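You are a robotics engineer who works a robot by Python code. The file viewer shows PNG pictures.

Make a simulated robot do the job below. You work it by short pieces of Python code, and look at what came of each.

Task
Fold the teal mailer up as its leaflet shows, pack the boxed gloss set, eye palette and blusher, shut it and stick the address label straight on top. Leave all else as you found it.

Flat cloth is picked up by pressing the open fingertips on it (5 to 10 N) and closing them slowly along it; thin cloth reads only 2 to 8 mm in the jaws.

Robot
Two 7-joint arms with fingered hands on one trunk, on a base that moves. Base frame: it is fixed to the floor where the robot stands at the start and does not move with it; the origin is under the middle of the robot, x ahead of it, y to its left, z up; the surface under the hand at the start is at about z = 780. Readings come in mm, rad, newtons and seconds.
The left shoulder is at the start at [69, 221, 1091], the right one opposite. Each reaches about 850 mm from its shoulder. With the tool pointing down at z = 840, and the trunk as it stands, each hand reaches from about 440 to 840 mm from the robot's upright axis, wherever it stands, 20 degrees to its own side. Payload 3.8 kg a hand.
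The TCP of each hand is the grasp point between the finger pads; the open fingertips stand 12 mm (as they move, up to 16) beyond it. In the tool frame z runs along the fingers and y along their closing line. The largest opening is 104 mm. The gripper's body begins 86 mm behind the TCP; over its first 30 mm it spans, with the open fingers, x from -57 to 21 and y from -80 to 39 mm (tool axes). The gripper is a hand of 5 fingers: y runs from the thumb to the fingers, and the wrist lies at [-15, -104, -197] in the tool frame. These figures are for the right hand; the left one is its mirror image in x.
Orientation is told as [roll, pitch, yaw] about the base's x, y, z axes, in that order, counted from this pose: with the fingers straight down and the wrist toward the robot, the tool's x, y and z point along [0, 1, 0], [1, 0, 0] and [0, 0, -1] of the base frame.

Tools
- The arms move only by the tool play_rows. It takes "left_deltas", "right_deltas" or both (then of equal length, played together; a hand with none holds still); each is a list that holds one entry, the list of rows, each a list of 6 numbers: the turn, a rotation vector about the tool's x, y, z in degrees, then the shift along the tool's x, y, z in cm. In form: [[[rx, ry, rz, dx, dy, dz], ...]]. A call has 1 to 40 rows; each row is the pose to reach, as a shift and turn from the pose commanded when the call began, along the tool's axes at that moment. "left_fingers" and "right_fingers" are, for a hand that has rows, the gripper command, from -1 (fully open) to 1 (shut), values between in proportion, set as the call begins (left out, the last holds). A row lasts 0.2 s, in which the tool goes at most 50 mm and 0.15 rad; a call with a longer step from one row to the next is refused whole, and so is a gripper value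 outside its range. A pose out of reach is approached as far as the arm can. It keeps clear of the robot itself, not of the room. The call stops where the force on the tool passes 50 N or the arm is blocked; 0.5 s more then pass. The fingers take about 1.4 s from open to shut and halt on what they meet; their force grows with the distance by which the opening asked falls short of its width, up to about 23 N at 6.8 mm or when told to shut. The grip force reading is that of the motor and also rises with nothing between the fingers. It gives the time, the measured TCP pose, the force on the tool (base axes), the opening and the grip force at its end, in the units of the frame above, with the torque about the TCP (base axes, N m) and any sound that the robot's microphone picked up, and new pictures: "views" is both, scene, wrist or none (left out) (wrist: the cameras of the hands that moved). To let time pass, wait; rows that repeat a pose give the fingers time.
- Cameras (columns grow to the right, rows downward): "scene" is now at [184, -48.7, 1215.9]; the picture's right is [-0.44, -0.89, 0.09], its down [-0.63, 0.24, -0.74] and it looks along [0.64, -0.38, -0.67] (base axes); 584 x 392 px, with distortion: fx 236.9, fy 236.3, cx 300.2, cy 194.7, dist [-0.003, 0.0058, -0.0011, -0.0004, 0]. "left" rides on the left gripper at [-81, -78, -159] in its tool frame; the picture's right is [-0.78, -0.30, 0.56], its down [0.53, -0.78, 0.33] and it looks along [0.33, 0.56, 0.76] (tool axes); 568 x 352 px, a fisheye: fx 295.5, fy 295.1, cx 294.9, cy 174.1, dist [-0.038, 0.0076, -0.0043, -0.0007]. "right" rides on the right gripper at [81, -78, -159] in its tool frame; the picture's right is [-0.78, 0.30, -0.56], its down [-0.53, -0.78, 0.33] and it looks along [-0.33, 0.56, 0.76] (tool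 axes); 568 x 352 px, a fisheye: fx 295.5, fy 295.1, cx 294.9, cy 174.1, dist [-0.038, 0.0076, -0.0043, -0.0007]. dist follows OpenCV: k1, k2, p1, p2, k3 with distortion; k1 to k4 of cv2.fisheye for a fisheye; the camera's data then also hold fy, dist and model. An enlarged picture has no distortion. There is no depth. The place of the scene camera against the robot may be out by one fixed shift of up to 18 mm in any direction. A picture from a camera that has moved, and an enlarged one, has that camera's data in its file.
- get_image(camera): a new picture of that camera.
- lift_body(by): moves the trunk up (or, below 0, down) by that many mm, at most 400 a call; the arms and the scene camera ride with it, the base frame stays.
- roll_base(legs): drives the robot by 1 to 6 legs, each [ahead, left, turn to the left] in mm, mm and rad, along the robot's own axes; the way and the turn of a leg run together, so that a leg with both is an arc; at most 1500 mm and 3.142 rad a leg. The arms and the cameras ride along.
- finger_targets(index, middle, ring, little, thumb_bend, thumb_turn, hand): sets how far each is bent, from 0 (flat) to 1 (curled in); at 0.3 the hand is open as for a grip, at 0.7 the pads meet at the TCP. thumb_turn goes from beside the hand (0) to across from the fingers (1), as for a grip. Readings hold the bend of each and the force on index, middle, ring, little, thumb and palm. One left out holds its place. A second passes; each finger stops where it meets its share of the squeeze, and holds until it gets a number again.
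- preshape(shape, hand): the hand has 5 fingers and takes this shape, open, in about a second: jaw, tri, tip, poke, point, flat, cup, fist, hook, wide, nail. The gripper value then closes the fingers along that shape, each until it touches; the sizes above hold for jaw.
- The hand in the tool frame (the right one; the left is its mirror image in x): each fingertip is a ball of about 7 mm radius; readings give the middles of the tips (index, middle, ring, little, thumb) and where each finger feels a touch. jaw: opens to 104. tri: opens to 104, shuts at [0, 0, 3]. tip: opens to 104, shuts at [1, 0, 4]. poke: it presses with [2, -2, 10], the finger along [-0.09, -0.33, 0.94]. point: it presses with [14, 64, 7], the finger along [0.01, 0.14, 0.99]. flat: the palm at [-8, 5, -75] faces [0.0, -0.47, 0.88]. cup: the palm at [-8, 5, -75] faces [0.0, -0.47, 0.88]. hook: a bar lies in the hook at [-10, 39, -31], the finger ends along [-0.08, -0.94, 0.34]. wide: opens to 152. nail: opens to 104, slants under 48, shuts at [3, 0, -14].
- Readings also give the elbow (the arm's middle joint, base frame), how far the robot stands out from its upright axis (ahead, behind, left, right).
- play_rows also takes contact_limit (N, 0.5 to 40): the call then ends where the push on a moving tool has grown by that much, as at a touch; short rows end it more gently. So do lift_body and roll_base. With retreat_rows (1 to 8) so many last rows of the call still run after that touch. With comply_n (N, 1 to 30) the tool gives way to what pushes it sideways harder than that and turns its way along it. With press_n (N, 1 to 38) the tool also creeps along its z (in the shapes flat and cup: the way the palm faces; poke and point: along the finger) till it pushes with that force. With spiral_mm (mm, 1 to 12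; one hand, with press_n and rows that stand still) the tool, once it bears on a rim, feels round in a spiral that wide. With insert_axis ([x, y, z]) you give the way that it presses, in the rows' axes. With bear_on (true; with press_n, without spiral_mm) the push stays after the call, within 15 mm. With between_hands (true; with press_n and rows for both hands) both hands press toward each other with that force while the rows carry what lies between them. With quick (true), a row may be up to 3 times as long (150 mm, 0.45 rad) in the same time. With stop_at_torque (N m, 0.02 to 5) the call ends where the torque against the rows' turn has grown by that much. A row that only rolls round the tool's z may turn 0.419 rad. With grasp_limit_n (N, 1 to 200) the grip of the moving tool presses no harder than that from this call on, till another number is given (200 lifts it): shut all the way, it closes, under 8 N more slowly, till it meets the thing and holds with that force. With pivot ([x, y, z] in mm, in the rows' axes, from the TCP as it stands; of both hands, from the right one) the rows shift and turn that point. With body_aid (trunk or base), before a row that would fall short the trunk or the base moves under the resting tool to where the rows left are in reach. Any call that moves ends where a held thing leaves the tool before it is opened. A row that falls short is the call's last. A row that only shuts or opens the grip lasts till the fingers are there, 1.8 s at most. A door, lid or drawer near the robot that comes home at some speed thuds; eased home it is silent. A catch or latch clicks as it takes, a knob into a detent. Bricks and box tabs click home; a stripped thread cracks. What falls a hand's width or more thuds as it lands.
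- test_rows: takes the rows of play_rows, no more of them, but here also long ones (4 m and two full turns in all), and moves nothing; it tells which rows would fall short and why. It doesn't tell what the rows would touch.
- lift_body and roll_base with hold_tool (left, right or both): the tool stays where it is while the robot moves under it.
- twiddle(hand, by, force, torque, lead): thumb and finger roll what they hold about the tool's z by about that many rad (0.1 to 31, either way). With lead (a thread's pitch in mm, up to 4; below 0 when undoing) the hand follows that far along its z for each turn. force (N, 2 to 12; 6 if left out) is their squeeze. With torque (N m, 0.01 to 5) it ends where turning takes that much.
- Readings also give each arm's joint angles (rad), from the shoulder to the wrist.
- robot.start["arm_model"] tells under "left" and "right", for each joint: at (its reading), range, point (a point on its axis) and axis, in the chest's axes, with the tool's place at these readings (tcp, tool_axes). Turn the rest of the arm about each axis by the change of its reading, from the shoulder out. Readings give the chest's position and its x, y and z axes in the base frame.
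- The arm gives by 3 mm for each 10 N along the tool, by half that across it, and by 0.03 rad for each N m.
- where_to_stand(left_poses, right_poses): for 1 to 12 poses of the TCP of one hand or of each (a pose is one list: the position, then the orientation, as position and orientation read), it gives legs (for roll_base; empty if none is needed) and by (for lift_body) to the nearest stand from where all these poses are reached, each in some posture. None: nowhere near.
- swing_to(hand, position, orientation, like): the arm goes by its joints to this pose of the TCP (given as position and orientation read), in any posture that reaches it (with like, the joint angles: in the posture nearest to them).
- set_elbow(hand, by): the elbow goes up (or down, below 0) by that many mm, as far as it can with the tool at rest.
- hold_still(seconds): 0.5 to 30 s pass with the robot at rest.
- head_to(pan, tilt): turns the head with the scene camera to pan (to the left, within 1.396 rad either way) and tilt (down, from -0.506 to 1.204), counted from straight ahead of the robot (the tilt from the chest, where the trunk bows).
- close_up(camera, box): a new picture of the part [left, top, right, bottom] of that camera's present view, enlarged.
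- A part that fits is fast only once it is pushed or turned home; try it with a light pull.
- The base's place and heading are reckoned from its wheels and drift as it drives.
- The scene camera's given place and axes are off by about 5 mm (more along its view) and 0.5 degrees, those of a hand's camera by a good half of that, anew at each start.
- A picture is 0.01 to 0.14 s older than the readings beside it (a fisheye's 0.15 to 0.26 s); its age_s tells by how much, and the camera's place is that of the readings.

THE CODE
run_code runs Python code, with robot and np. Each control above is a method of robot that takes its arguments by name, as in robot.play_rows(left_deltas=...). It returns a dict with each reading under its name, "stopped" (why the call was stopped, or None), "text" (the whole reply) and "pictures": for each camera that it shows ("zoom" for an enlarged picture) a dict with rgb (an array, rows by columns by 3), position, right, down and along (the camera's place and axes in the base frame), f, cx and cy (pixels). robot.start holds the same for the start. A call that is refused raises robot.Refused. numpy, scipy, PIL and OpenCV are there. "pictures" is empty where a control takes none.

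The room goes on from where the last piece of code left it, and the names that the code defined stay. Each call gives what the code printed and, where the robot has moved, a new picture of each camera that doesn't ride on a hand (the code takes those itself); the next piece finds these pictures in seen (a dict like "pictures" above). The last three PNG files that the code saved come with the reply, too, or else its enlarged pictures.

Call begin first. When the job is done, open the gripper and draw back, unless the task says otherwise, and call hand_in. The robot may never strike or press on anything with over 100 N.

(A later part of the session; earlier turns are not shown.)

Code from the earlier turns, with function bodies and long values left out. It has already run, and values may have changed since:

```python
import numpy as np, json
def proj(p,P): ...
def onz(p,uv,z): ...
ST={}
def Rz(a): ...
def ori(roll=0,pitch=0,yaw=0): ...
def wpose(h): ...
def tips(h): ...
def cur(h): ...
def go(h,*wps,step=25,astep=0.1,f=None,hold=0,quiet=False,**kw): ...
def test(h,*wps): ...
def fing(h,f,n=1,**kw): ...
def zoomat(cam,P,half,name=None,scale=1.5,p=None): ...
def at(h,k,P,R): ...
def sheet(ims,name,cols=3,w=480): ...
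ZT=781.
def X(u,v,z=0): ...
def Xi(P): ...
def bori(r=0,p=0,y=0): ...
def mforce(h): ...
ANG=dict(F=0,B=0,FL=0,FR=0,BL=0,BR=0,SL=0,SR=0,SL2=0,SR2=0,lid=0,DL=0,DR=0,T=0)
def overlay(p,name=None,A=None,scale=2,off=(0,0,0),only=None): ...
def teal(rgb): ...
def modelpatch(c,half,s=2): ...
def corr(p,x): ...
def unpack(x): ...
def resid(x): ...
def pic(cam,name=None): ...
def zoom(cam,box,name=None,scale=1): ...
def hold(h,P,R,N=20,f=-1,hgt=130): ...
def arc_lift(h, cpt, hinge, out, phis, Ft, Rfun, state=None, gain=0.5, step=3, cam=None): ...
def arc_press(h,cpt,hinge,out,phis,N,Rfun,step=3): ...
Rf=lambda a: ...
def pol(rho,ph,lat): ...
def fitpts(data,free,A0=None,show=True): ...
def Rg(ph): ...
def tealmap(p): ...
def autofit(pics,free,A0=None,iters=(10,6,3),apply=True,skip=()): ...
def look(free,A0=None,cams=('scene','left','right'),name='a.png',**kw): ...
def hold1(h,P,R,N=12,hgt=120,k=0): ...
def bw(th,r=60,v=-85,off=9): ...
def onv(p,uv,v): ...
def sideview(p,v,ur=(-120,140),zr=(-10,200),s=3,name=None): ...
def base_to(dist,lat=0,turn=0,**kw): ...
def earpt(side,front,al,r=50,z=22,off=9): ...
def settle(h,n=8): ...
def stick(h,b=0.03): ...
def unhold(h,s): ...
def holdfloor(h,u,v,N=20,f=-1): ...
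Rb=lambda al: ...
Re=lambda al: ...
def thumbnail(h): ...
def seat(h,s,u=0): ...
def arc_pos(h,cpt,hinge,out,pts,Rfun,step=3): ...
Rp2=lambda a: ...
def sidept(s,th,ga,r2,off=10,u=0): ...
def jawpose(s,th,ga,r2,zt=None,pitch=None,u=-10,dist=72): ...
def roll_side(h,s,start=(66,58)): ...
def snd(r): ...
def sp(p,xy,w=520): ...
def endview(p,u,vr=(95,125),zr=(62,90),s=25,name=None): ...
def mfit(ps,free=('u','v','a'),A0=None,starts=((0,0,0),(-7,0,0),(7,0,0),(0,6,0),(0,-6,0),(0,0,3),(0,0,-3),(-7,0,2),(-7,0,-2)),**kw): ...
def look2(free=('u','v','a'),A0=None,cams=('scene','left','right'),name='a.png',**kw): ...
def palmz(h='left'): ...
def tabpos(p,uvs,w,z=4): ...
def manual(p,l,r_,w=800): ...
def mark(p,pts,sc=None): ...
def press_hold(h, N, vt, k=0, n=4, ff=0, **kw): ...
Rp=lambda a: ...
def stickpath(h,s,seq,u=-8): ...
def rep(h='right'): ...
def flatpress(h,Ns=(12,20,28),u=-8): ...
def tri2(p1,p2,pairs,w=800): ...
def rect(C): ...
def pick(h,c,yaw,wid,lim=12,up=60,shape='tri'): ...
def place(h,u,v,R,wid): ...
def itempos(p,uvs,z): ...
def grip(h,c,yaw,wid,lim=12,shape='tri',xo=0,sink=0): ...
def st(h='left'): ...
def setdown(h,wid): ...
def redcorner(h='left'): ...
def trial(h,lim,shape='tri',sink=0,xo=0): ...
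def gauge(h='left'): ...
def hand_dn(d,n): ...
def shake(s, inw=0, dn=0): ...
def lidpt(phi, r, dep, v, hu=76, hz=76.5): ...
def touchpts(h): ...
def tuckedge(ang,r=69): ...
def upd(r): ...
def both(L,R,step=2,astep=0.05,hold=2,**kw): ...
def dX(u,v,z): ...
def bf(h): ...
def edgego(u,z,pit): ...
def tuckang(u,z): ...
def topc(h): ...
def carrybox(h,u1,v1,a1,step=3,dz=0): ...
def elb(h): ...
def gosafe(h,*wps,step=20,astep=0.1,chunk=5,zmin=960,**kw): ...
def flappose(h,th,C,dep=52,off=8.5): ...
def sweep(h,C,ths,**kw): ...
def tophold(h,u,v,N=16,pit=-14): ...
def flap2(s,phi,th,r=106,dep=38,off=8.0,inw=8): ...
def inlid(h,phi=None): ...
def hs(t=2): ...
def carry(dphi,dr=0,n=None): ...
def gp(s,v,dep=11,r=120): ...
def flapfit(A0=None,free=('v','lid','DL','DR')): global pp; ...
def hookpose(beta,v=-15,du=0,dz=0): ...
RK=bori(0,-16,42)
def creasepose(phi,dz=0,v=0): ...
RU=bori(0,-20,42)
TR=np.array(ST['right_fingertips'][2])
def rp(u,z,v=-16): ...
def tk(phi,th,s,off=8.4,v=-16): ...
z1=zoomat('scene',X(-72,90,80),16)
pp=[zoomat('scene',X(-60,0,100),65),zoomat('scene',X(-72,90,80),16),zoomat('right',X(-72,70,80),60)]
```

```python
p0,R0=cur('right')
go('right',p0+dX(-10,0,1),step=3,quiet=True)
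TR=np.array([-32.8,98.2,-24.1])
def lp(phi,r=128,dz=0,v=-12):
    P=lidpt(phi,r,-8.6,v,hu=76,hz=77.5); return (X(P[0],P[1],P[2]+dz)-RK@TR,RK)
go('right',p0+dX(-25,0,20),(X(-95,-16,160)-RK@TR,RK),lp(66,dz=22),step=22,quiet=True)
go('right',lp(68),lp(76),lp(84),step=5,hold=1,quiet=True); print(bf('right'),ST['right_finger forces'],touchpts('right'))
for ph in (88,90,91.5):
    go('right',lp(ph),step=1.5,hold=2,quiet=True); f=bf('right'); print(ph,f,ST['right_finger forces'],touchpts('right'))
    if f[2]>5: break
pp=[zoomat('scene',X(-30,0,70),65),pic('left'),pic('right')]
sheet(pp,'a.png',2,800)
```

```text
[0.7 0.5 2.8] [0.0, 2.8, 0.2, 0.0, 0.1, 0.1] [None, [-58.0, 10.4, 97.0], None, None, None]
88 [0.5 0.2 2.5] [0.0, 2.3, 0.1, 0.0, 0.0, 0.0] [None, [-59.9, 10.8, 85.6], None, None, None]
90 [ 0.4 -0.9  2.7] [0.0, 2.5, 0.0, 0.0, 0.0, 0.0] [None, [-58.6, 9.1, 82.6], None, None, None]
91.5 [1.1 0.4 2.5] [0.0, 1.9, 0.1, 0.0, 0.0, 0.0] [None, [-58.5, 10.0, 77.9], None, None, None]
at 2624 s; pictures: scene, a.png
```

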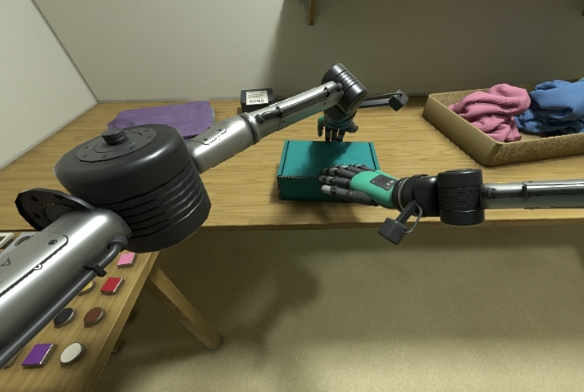

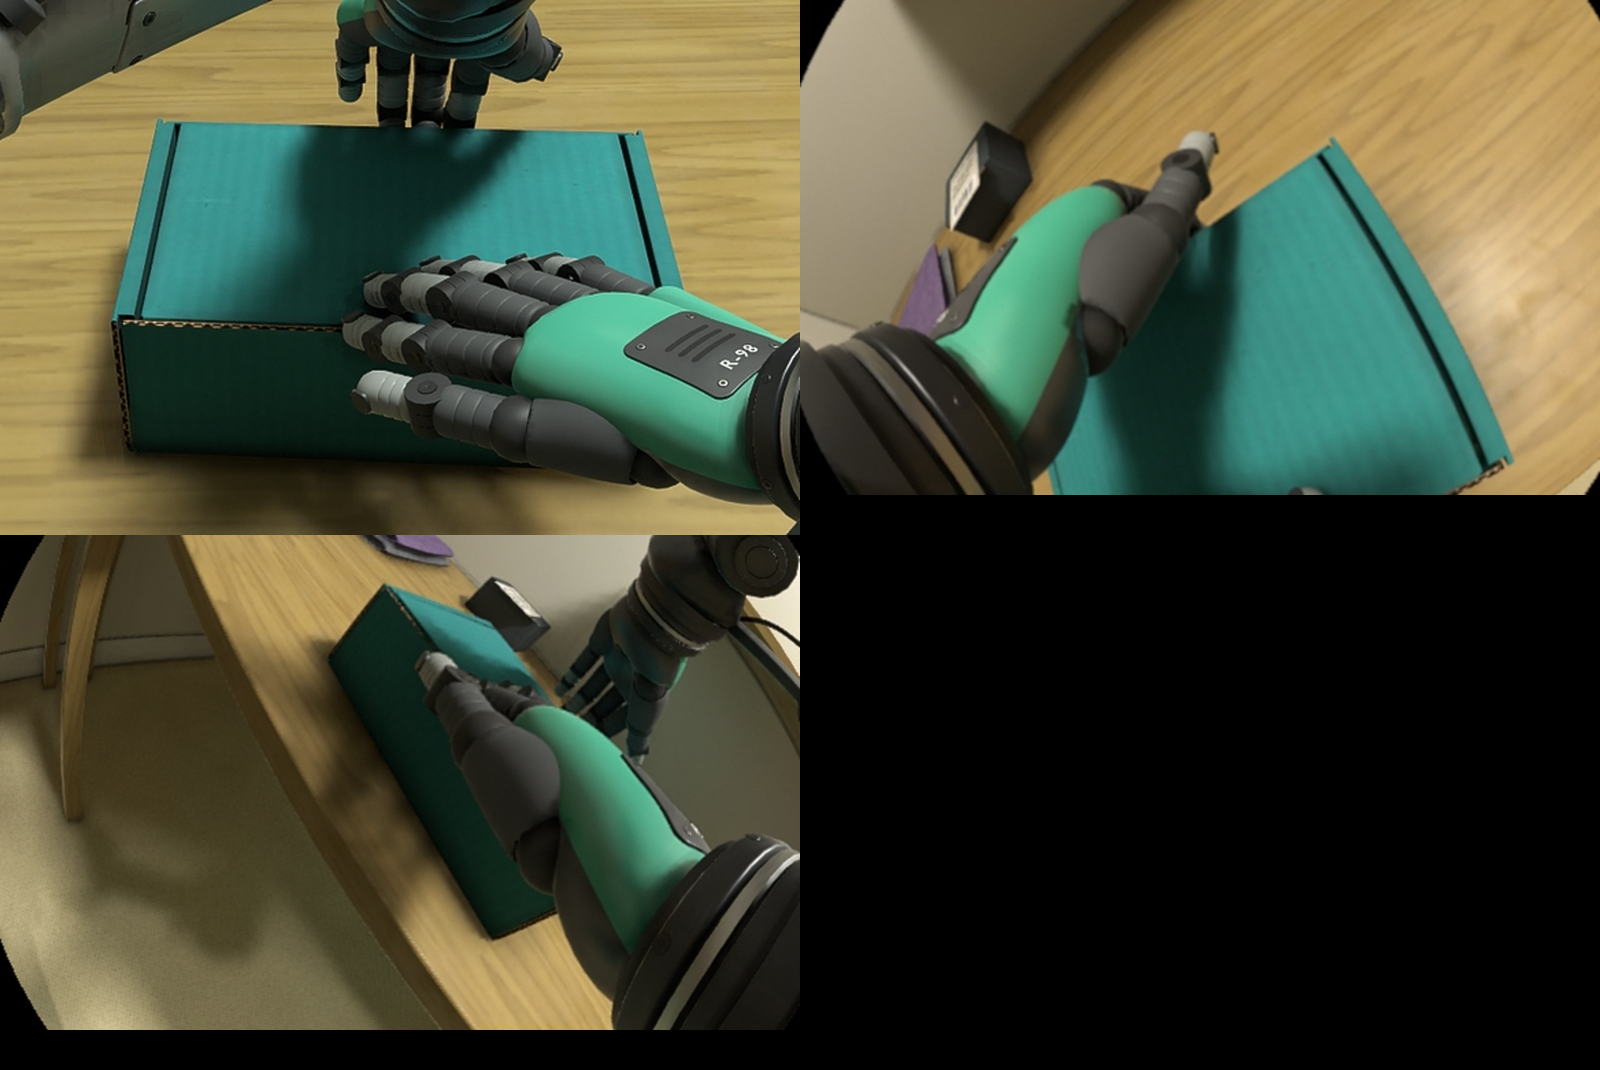

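```python
for ph in (92.3,93.1,93.9,94.7):
    go('right',lp(ph),step=1,hold=3,quiet=True); f=bf('right'); print(ph,f,ST['right_finger forces'],touchpts('right')[:4])
    if f[2]>4.5: break
upd(robot.hold_still(seconds=25)); print(bf('right'))
z1=zoomat('scene',X(-72,90,76),14)
go('right',lp(87),step=1.5,hold=1,quiet=True); go('right',lp(87,dz=40),step=8,quiet=True)
go('left',hookpose(30,du=22,dz=6),hookpose(30,du=22,dz=70),step=6,quiet=True)
go('right',at('right',2,X(-150,-130,130),RK),step=15,quiet=True)
gosafe('left',(X(-10,120,190),bori(0,-5,-20)),(X(-30,250,150),bori(0,-30,-65)),zmin=950)
upd(robot.hold_still(seconds=5))
pp=[z1,zoomat('scene',X(-72,90,76),14),zoomat('scene',X(-30,0,70),65),zoomat('left',X(-20,100,70),70)]
sheet(pp,'a.png',2,800)
```

```text
92.3 [-0.2  0.3  1.7] [0.6, 1.0, 0.0, 0.1, 0.0, 0.0] [[-79.1, 19.5, 76.1], [-60.2, 10.0, 75.1], None, None]
93.1 [0.1 0.3 2.4] [0.0, 0.5, 0.1, 0.0, 0.0, 0.0] [None, [-60.0, 10.5, 73.7], None, None]
93.9 [-0.3  0.3  1.2] [1.0, 0.9, 0.0, 0.0, 0.0, 0.1] [[-78.2, 20.5, 75.6], [-59.5, 11.3, 73.7], None, None]
94.7 [-0.5 -0.2  4. ] [0.1, 3.8, 0.0, 0.1, 0.0, 0.0] [None, [-59.3, 10.8, 73.4], None, None]
[0.1 0.3 3.4]
left elbow [-458.  598. 1003.] [1.368, 0.899, -0.885, 1.141, 2.206, -1.133, -1.148]
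at 2676 s; pictures: scene, a.png
```

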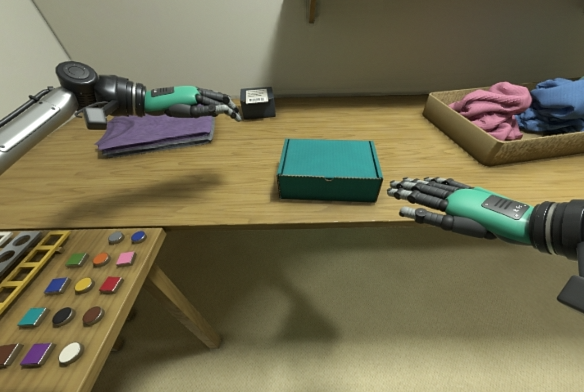

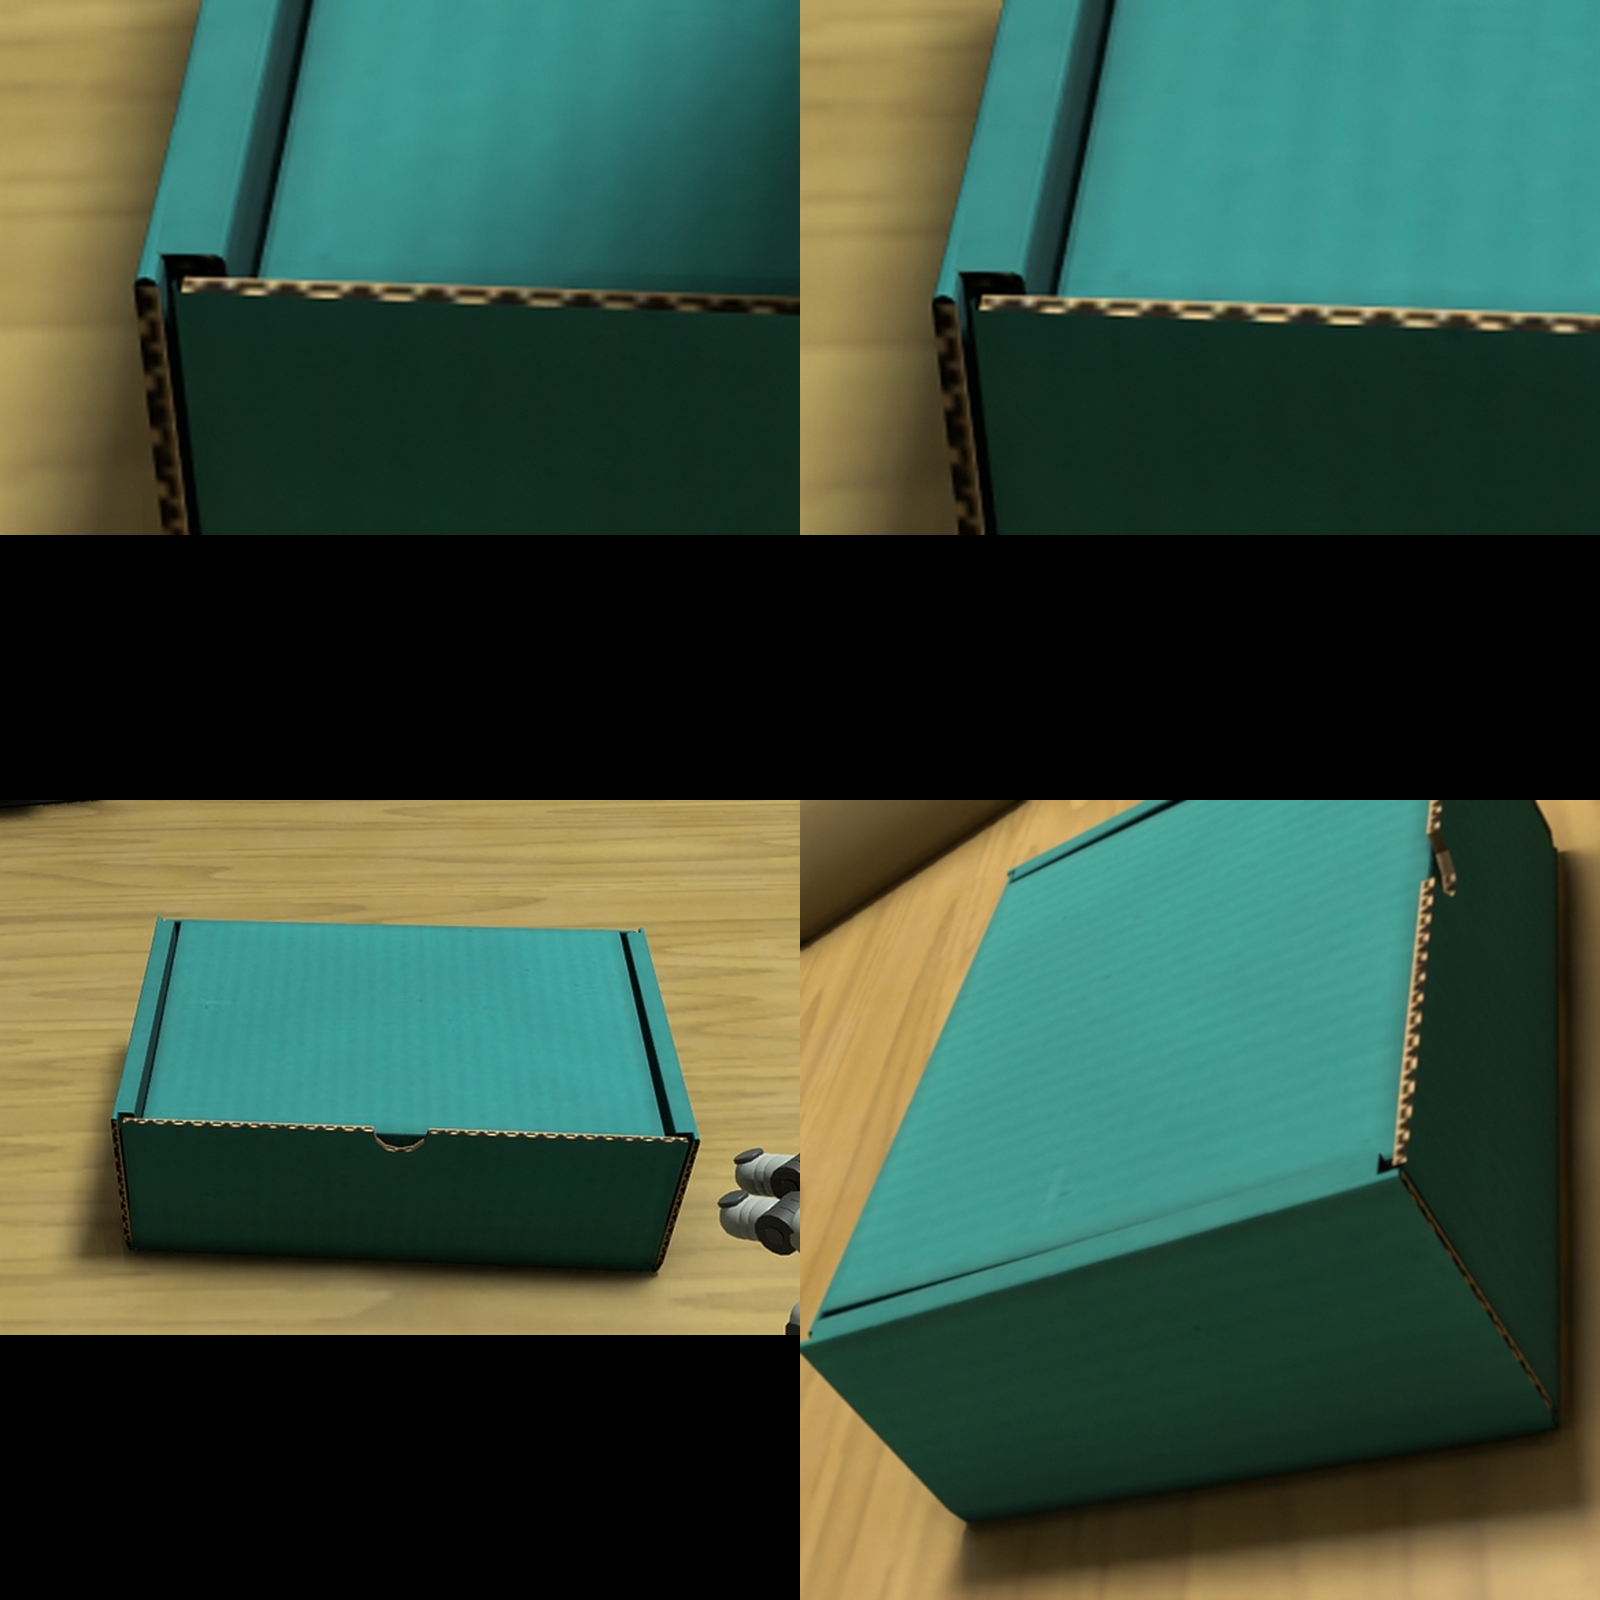

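```python
pp=[zoomat('scene',X(0,0,60),70),pic('left'),pic('right')]
ANG.update(lid=91,T=88,DL=89,DR=89)
A=autofit(pp,['u','v','a'],iters=(4,3,2))
gosafe('right',(X(-190,-260,240),bori(0,-10,50)),zmin=900)
gosafe('left',(np.array([-90,400,1010.]),ori(0,-25,-35)),zmin=960)
upd(robot.preshape(shape='tri',hand='left'))
base_to(500,0)
upd(robot.head_to(pan=0.3,tilt=0.5))
LB=np.array([300,335,851.])
pa=[zoomat('scene',LB,22),zoomat('left',LB,70)]
sheet(pa,'a.png',2,800)
print(np.round(elb('left')))
```

```text
fit {'u': '-85.2(0.4)', 'v': '116.4(0.4)', 'a': '-6.7(0.4)'} n 207 med 0.30
right elbow [-700. -202. 1306.] [0.166, 2.536, -0.115, 1.908, 0.234, 0.726, 1.812]
left elbow [-510.  655. 1054.] [1.56, 1.201, -1.065, 1.663, 1.574, -0.771, -0.073]
t=2685 stop=
 left p=[ 105.3  378.1 1009.7] o=[  0.1 -25.2 -34.7] F=[-0.5 -0.3 -0.1] open=96.1 ff=[0.0, 0.1, 0.0, 0.0, 0.1, 0.0]
 right p=[-107.9 -141.7 1021.6] o=[  0.2 -10.   43.8] F=[ 0.3 -0.  -0.3] open=0.0 ff=[0.0, 0.0, 0.1, 0.0, 0.1, 0.1]
base [-576.9  175.2    0. ] -7.05 [722.0, 363.0, 553.0, 458.0]
[-320.  633. 1054.]
at 2687 s; pictures: scene, a.png
```

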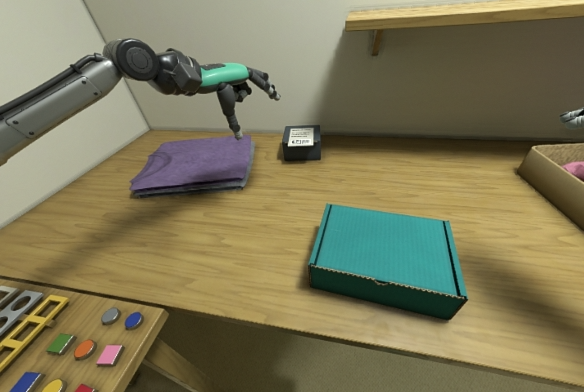

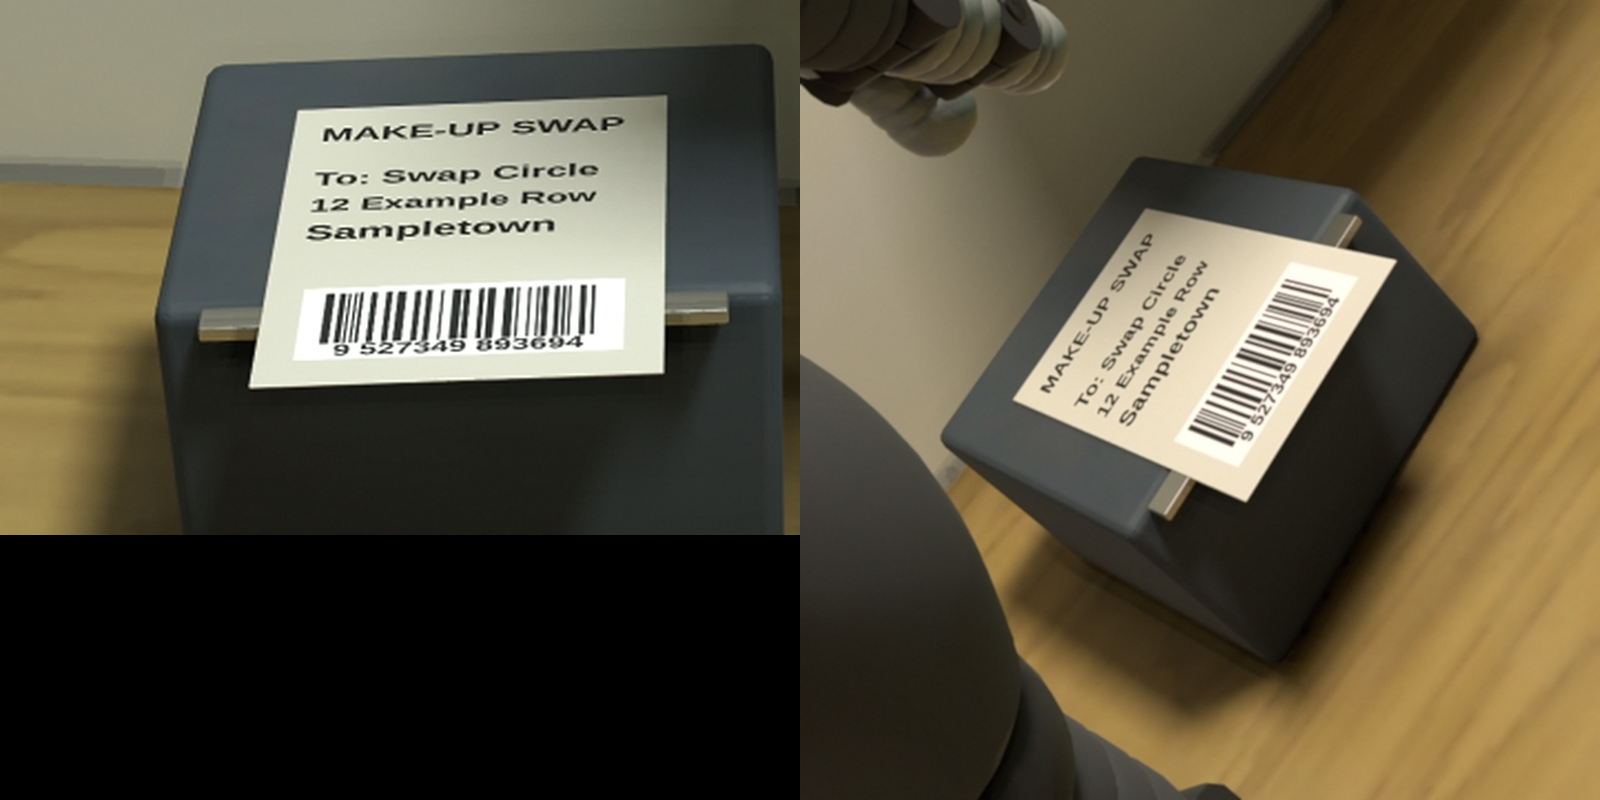

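```python
LP=tri2(pa[0],pa[1],[((298,110),(214,401)),((667,96),(346,209)),((664,373),(597,260)),((249,388),(447,502)),((200,322),(366,514)),((728,305),(560,222))])
for i in range(4): 
    d=LP[(i+1)%4]-LP[i]; print(round(np.linalg.norm(d),1),round(np.degrees(np.arctan2(d[1],d[0])),1))
print(np.round(onz(pa[1],np.array([480,663])*pa[1]['rgb'].shape[1]/800,ZT)),np.round(onz(pa[1],np.array([677,338])*pa[1]['rgb'].shape[1]/800,ZT)))
print(ST['left_fingertips'])
```

```text
[358.1 367.5  75.1] [0.7 0.7]
[367.9 292.5  74.8] [0.4 0.4]
[254.7 279.2  75.2] [0.3 0.3]
[245.2 354.2  75.4] [0.4 0.4]
[266.4 368.1  76.5] [0.8 0.8]
[279.3 270.9  74.4] [1.6 1.6]
75.6 -82.6
113.9 -173.2
75.7 97.3
113.7 6.7
[278. 378. 781.] [291. 264. 781.]
[[-9.0, 57.5, 2.3], [9.0, 59.3, 4.1], [25.6, -8.1, -54.7], [37.5, -8.0, -60.6], [0.2, -60.1, 1.4]]
at 2687 s; pictures: none, as the robot has not moved
```

```python
LA=np.radians(7.0); LE=(LP[2]+LP[3])/2; LE[2]=ZT+75.1
def LW(a,b=0,z=0): return LE+Rz(LA)@np.array([a,b,z],float)
RL=ori(0,-58,7.0); zl=RL[:,2]; print(np.round(zl,2),np.round(RL[:,1],2))
PG=LW(12)-RL@np.array([0,0,3.5])
test('left',(PG-60*zl+[0,0,80],RL),(PG-45*zl,RL),(PG,RL))
fing('left',1-32/52,4,grasp_limit_n=8); settle('left'); print(ST['left_opening'],ST['left_fingertips'])
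gosafe('left',(PG-60*zl+[0,0,90],RL),zmin=950,step=15)
gosafe('left',(PG-40*zl,RL),zmin=940,step=8,contact_limit=3)
pb=[zoomat('scene',LW(10),40),zoomat('left',LW(20),110)]
p,R=wpose('left'); print('wrist',np.round(p+R@[15,-104,-197]))
sheet([mark(p_,list(LP[:4])) if False else p_ for p_ in pb],'a.png',2,800)
```

```text
[ 0.84  0.1  -0.53] [0.53 0.06 0.85]
every row is in reach
left fingertips at the last pose, as now bent (base frame): [[1016.0, -9.0, 905.0], [1020.0, 9.0, 906.0], [937.0, 35.0, 880.0], [933.0, 48.0, 883.0], [954.0, 8.0, 806.0]]
32.6 [[-7.4, 22.7, 4.3], [8.9, 22.8, 3.2], [24.8, -7.3, -54.9], [35.9, -8.5, -61.8], [0.1, -23.7, 3.5]]
elbow left 949 -> 1029
left elbow [-236.  543. 1029.] [1.616, 0.785, -1.534, 1.588, -0.293, -1.063, 1.733]
left elbow [-226.  516.  987.] [1.47, 0.675, -1.593, 1.365, -0.503, -1.018, 1.962]
wrist [  2. 302. 894.]
at 2701 s; pictures: scene, a.png
```

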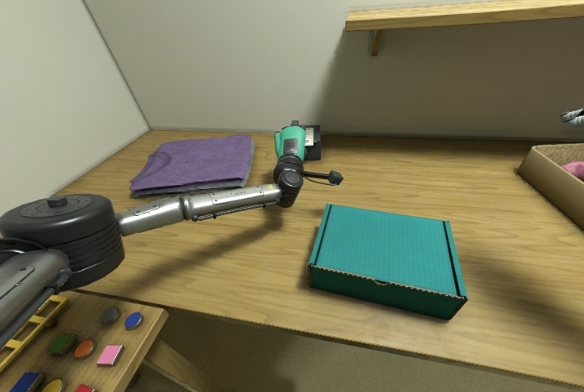

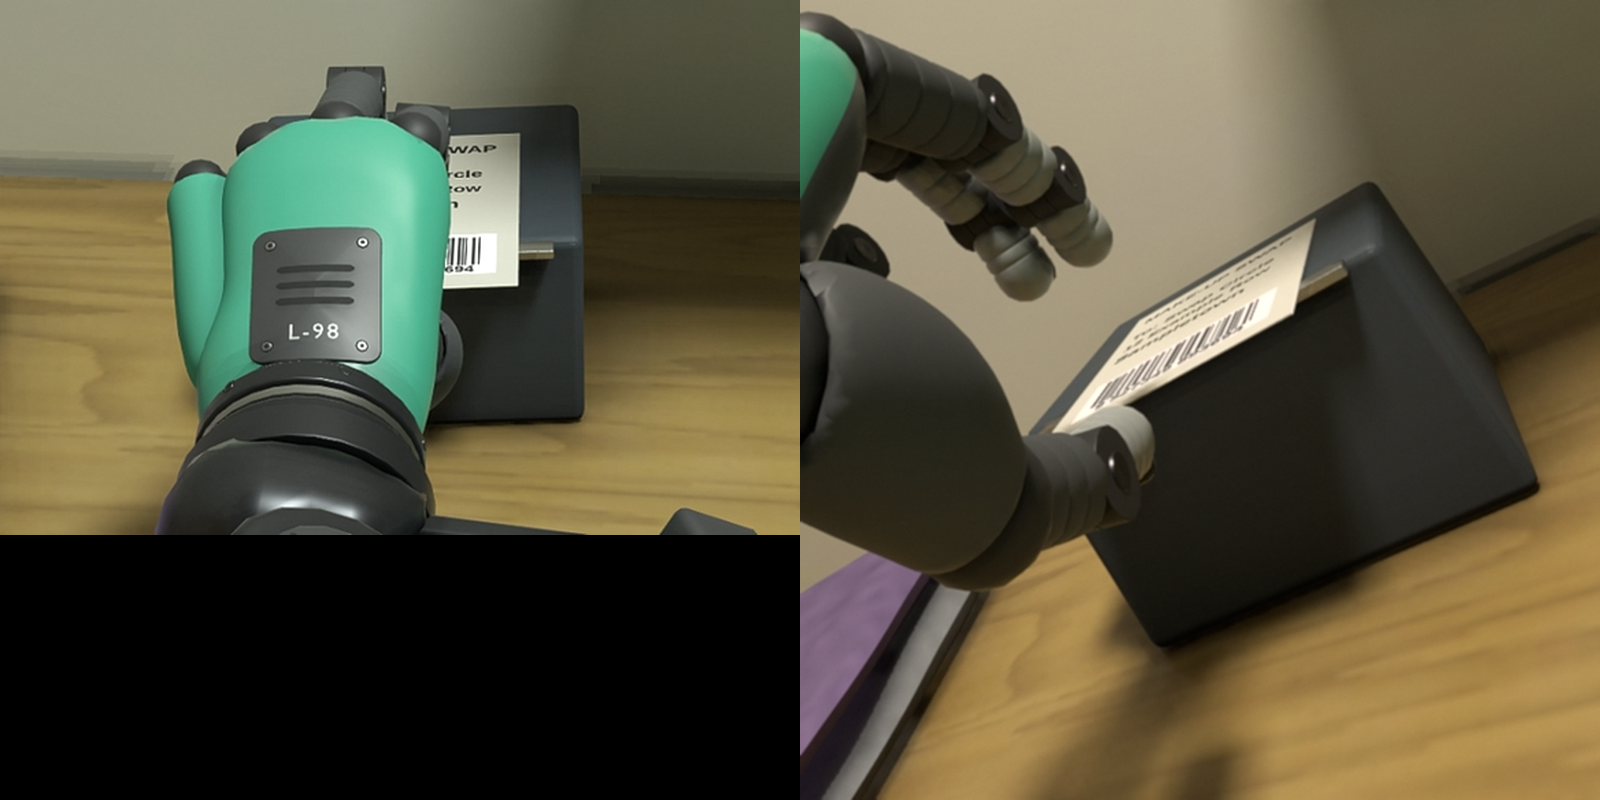

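```python
Q=tri2(pa[1],pb[1],[((597,260),(489,314)),((346,209),(516,219)),((214,401),(341,320))])
print(np.round(proj(pb[1],LP[:4])*800/pb[1]['rgb'].shape[1]))
r=go('left',(PG-15*zl,RL),step=4,hold=1,contact_limit=1.5,quiet=True)
r=go('left',(PG,RL),step=2,hold=2,contact_limit=1.5)
def Li(P): return (Rz(-LA)@(np.asarray(P)-LE).T).T
print(np.round(Li(tips('left')[[0,1,4]]),1))
p,R=wpose('left'); print('wrist',np.round(p+R@[15,-104,-197]),np.round(elb('left')))
pb2=[pic('scene'),zoomat('left',LW(10),70)]
sheet(pb2,'a.png',2,800)
```

```text
[255.2 279.2  74.3] [0.2 0.2]
[369.5 292.2  73.4] [0.1 0.1]
[361.  367.3  73.1] [0.6 0.6]
[[335. 320.]
 [512. 218.]
 [487. 311.]
 [229. 451.]]
t=2705 stop=
 left p=[256.8 317.6 858.6] o=[ -0.2 -58.    7. ] F=[-1.  -1.3  0. ] open=32.6 ff=[0.0, 0.0, 0.0, 0.0, 0.0, 0.1]
[[ 22.5  -7.3  19.5]
 [ 21.7   9.   20.1]
 [ -2.7   0.2 -19.5]]
wrist [ 34. 306. 875.] [-219.  484.  982.]
at 2705 s; pictures: scene, a.png
```

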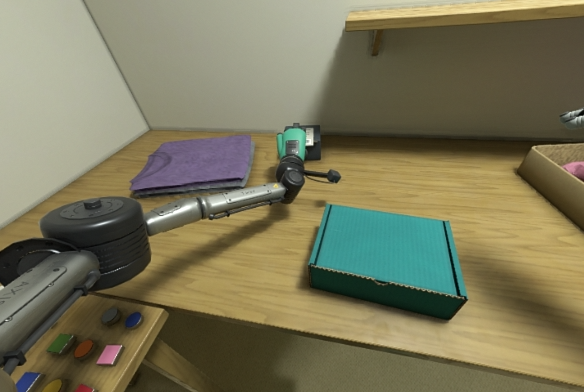

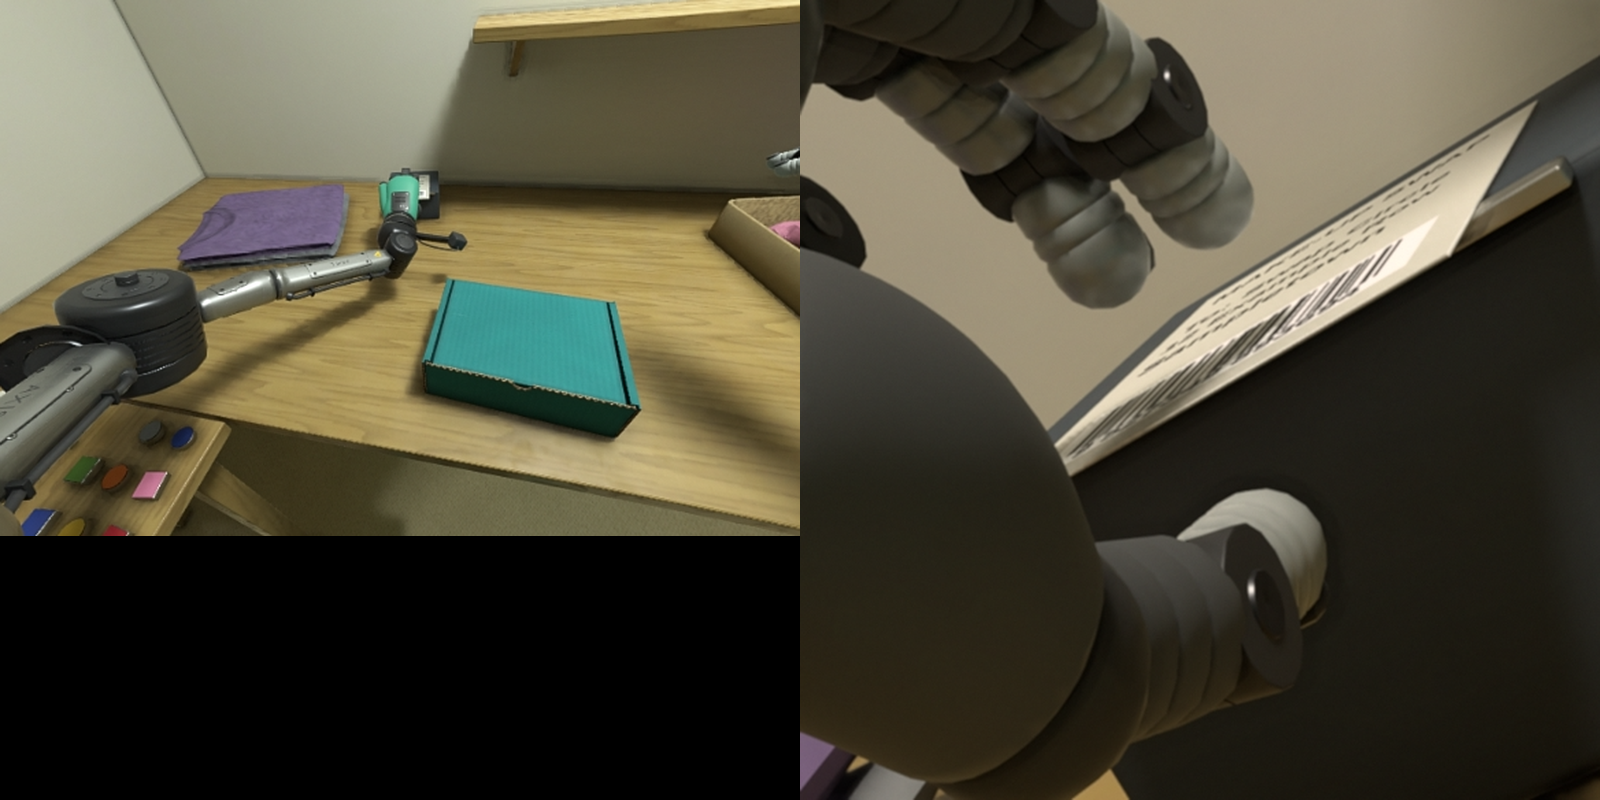

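```python
RL=ori(0,-61,7.0); PG=LW(15,0,-0.7)-RL@np.array([0,0,3.5])
go('left',(PG,RL),step=1.5,astep=0.02,hold=1,contact_limit=1.5,quiet=True)
r=fing('left',1-10/52,4); settle('left'); print(ST['left_opening'],ST['left_finger forces'],np.round(Li(tips('left')[[0,1,4]]),1))
z1=zoomat('left',LW(10),60); sheet([z1],'a.png',1,800)
```

```text
10.3 [0.0, 0.0, 0.0, 0.0, 0.0, 0.0] [[ 20.4  -8.3   8.9]
 [ 20.1   8.8   9.9]
 [  7.4   0.4 -11.7]]
at 2709 s; pictures: scene, a.png
```

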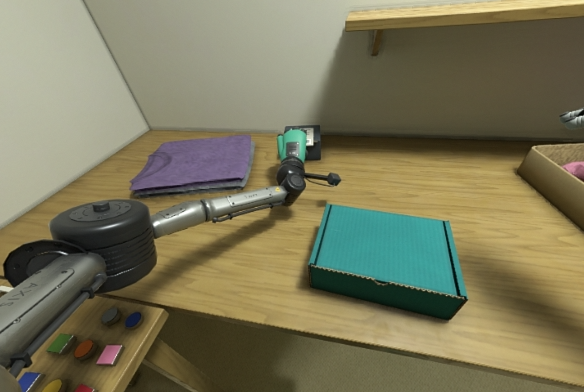

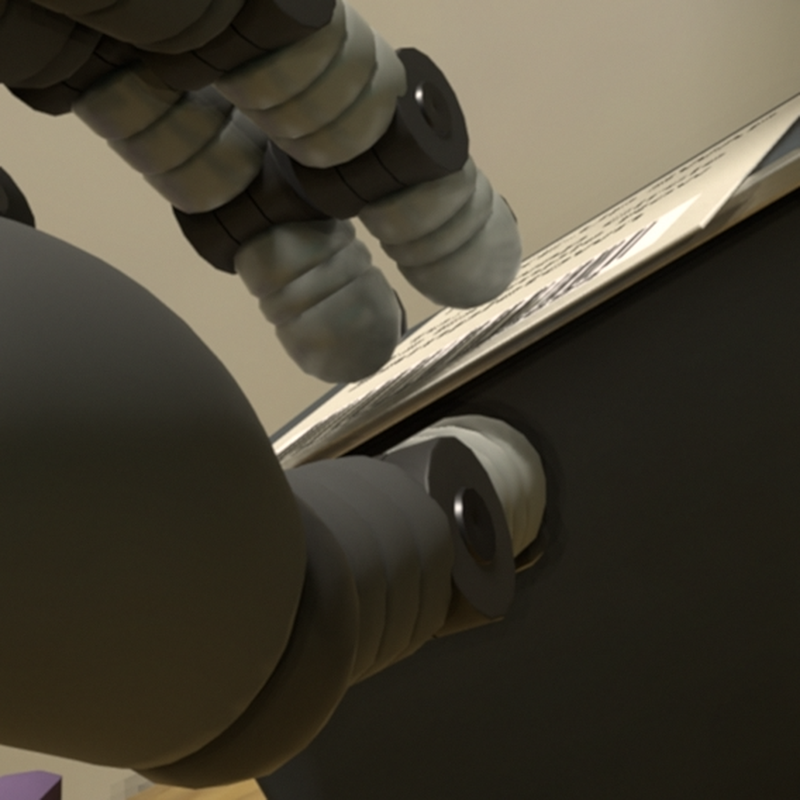

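```python
r=fing('left',1,6,grasp_limit_n=7); settle('left'); print(ST['left_opening'],ST['left_finger forces'],np.round(Li(tips('left')[[0,1,4]]),1),mforce('left'))
pb3=[zoomat('scene',LW(10),40),zoomat('left',LW(20),90)]
sheet(pb3,'a.png',2,800)
```

```text
0.0 [2.9, 6.2, 0.1, 0.0, 8.2, 0.0] [[17.7 -6.8  6.5]
 [17.5  9.7  6.5]
 [ 9.6 -0.2 -6.8]] [-0.3   0.52  0.9 ]
at 2712 s; pictures: scene, a.png
```

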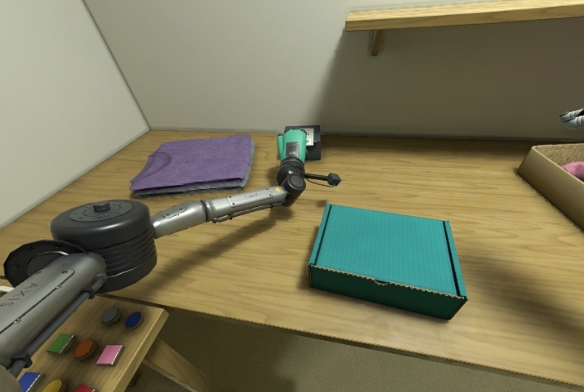

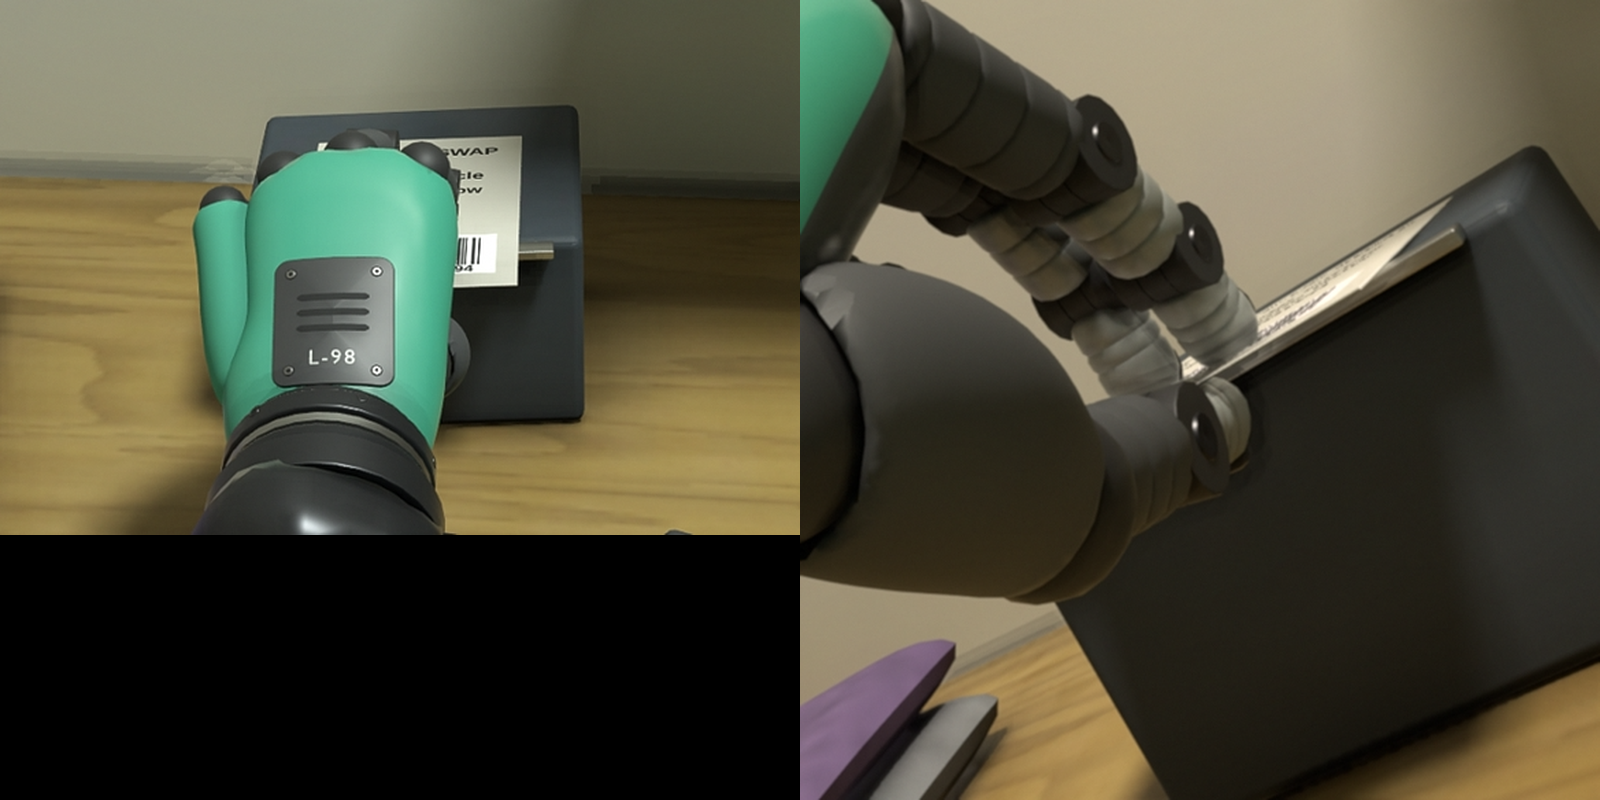

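```python
for k,(da,dz) in enumerate(((-1,3),(-3,8),(-5,16))):
    r=go('left',(PG+Rz(LA)@np.array([da,0,dz]),RL),step=1,hold=3,contact_limit=5,quiet=True); print(mforce('left'),ST['left_finger forces'],np.round(Li(tips('left')[[0,1,4]]),1).tolist())
    if r['stopped']: break
pb3=[zoomat('scene',LW(10),40),zoomat('left',LW(30,0,10),110)]
sheet(pb3,'a.png',2,800)
```

```text
[0.6  0.44 0.79] [2.4, 7.8, 0.0, 0.1, 8.5, 0.0] [[15.5, -7.5, 7.6], [15.8, 8.8, 6.8], [8.4, 0.9, -5.0]]
[ 0.35 -0.31  1.1 ] [2.8, 5.2, 0.0, 0.0, 7.0, 0.1] [[14.6, -7.3, 14.2], [15.8, 8.8, 14.9], [7.6, -0.1, 2.6]]
[ 0.05 -0.04  0.46] [2.3, 3.7, 0.0, 0.0, 5.7, 0.1] [[10.9, -7.0, 20.6], [12.7, 9.5, 21.0], [5.2, 0.9, 10.3]]
at 2718 s; pictures: scene, a.png
```

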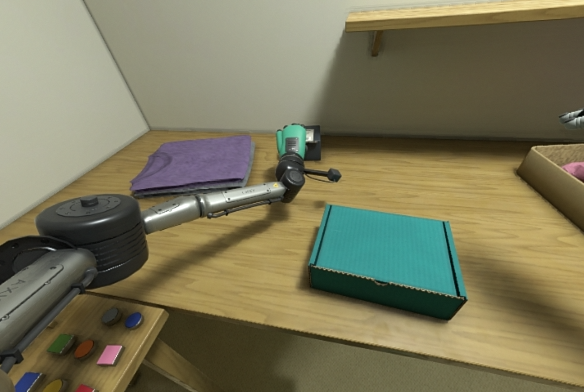

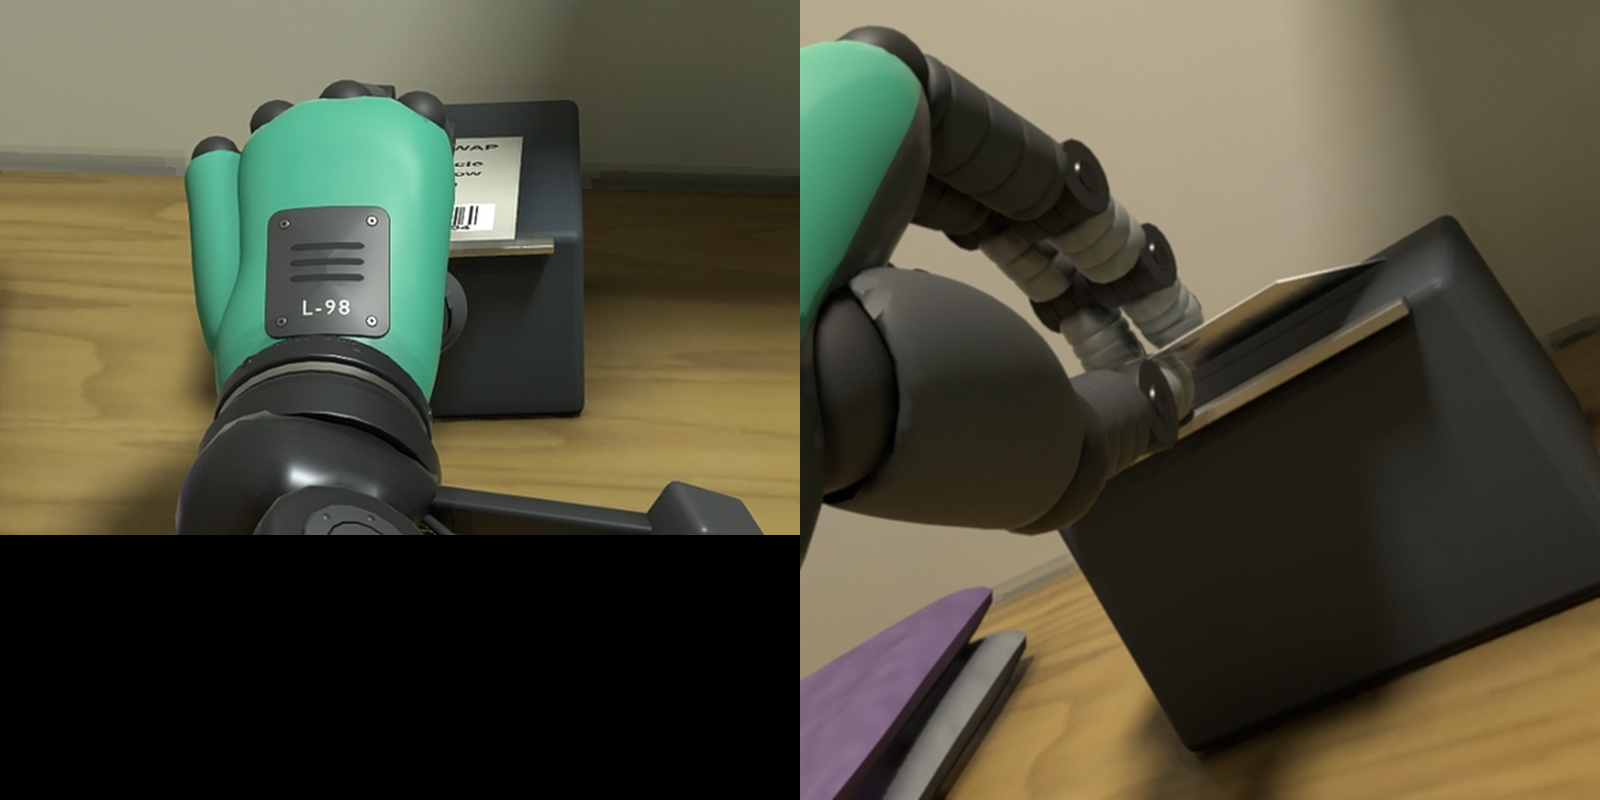

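```python
for k,(da,dz) in enumerate(((-5,35),(-3,55),(-3,85))):
    r=go('left',(PG+Rz(LA)@np.array([da,0,dz]),RL),step=2.5,hold=3,quiet=True); print(mforce('left'),ST['left_finger forces'],np.round(Li(tips('left')[[0,1,4]]),1).tolist())
    if r['stopped']: break
pb3=[zoomat('scene',LW(30,0,50),45),zoomat('left',LW(45,0,65),130)]
sheet(pb3,'a.png',2,800)
```

```text
[-0.09 -0.18  0.08] [2.2, 3.3, 0.0, 0.0, 5.3, 0.1] [[12.7, -7.4, 38.6], [13.0, 9.2, 39.7], [5.2, 1.7, 30.0]]
[-0.11  0.06 -0.18] [2.8, 2.9, 0.0, 0.0, 5.5, 0.0] [[14.7, -7.9, 58.5], [14.4, 9.4, 59.5], [7.2, 0.5, 49.9]]
[ 0.51 -0.37 -0.09] [3.0, 2.7, 0.0, 0.1, 5.7, 0.0] [[13.4, -9.0, 87.9], [14.3, 8.7, 89.1], [6.9, 0.4, 80.0]]
at 2727 s; pictures: scene, a.png
```

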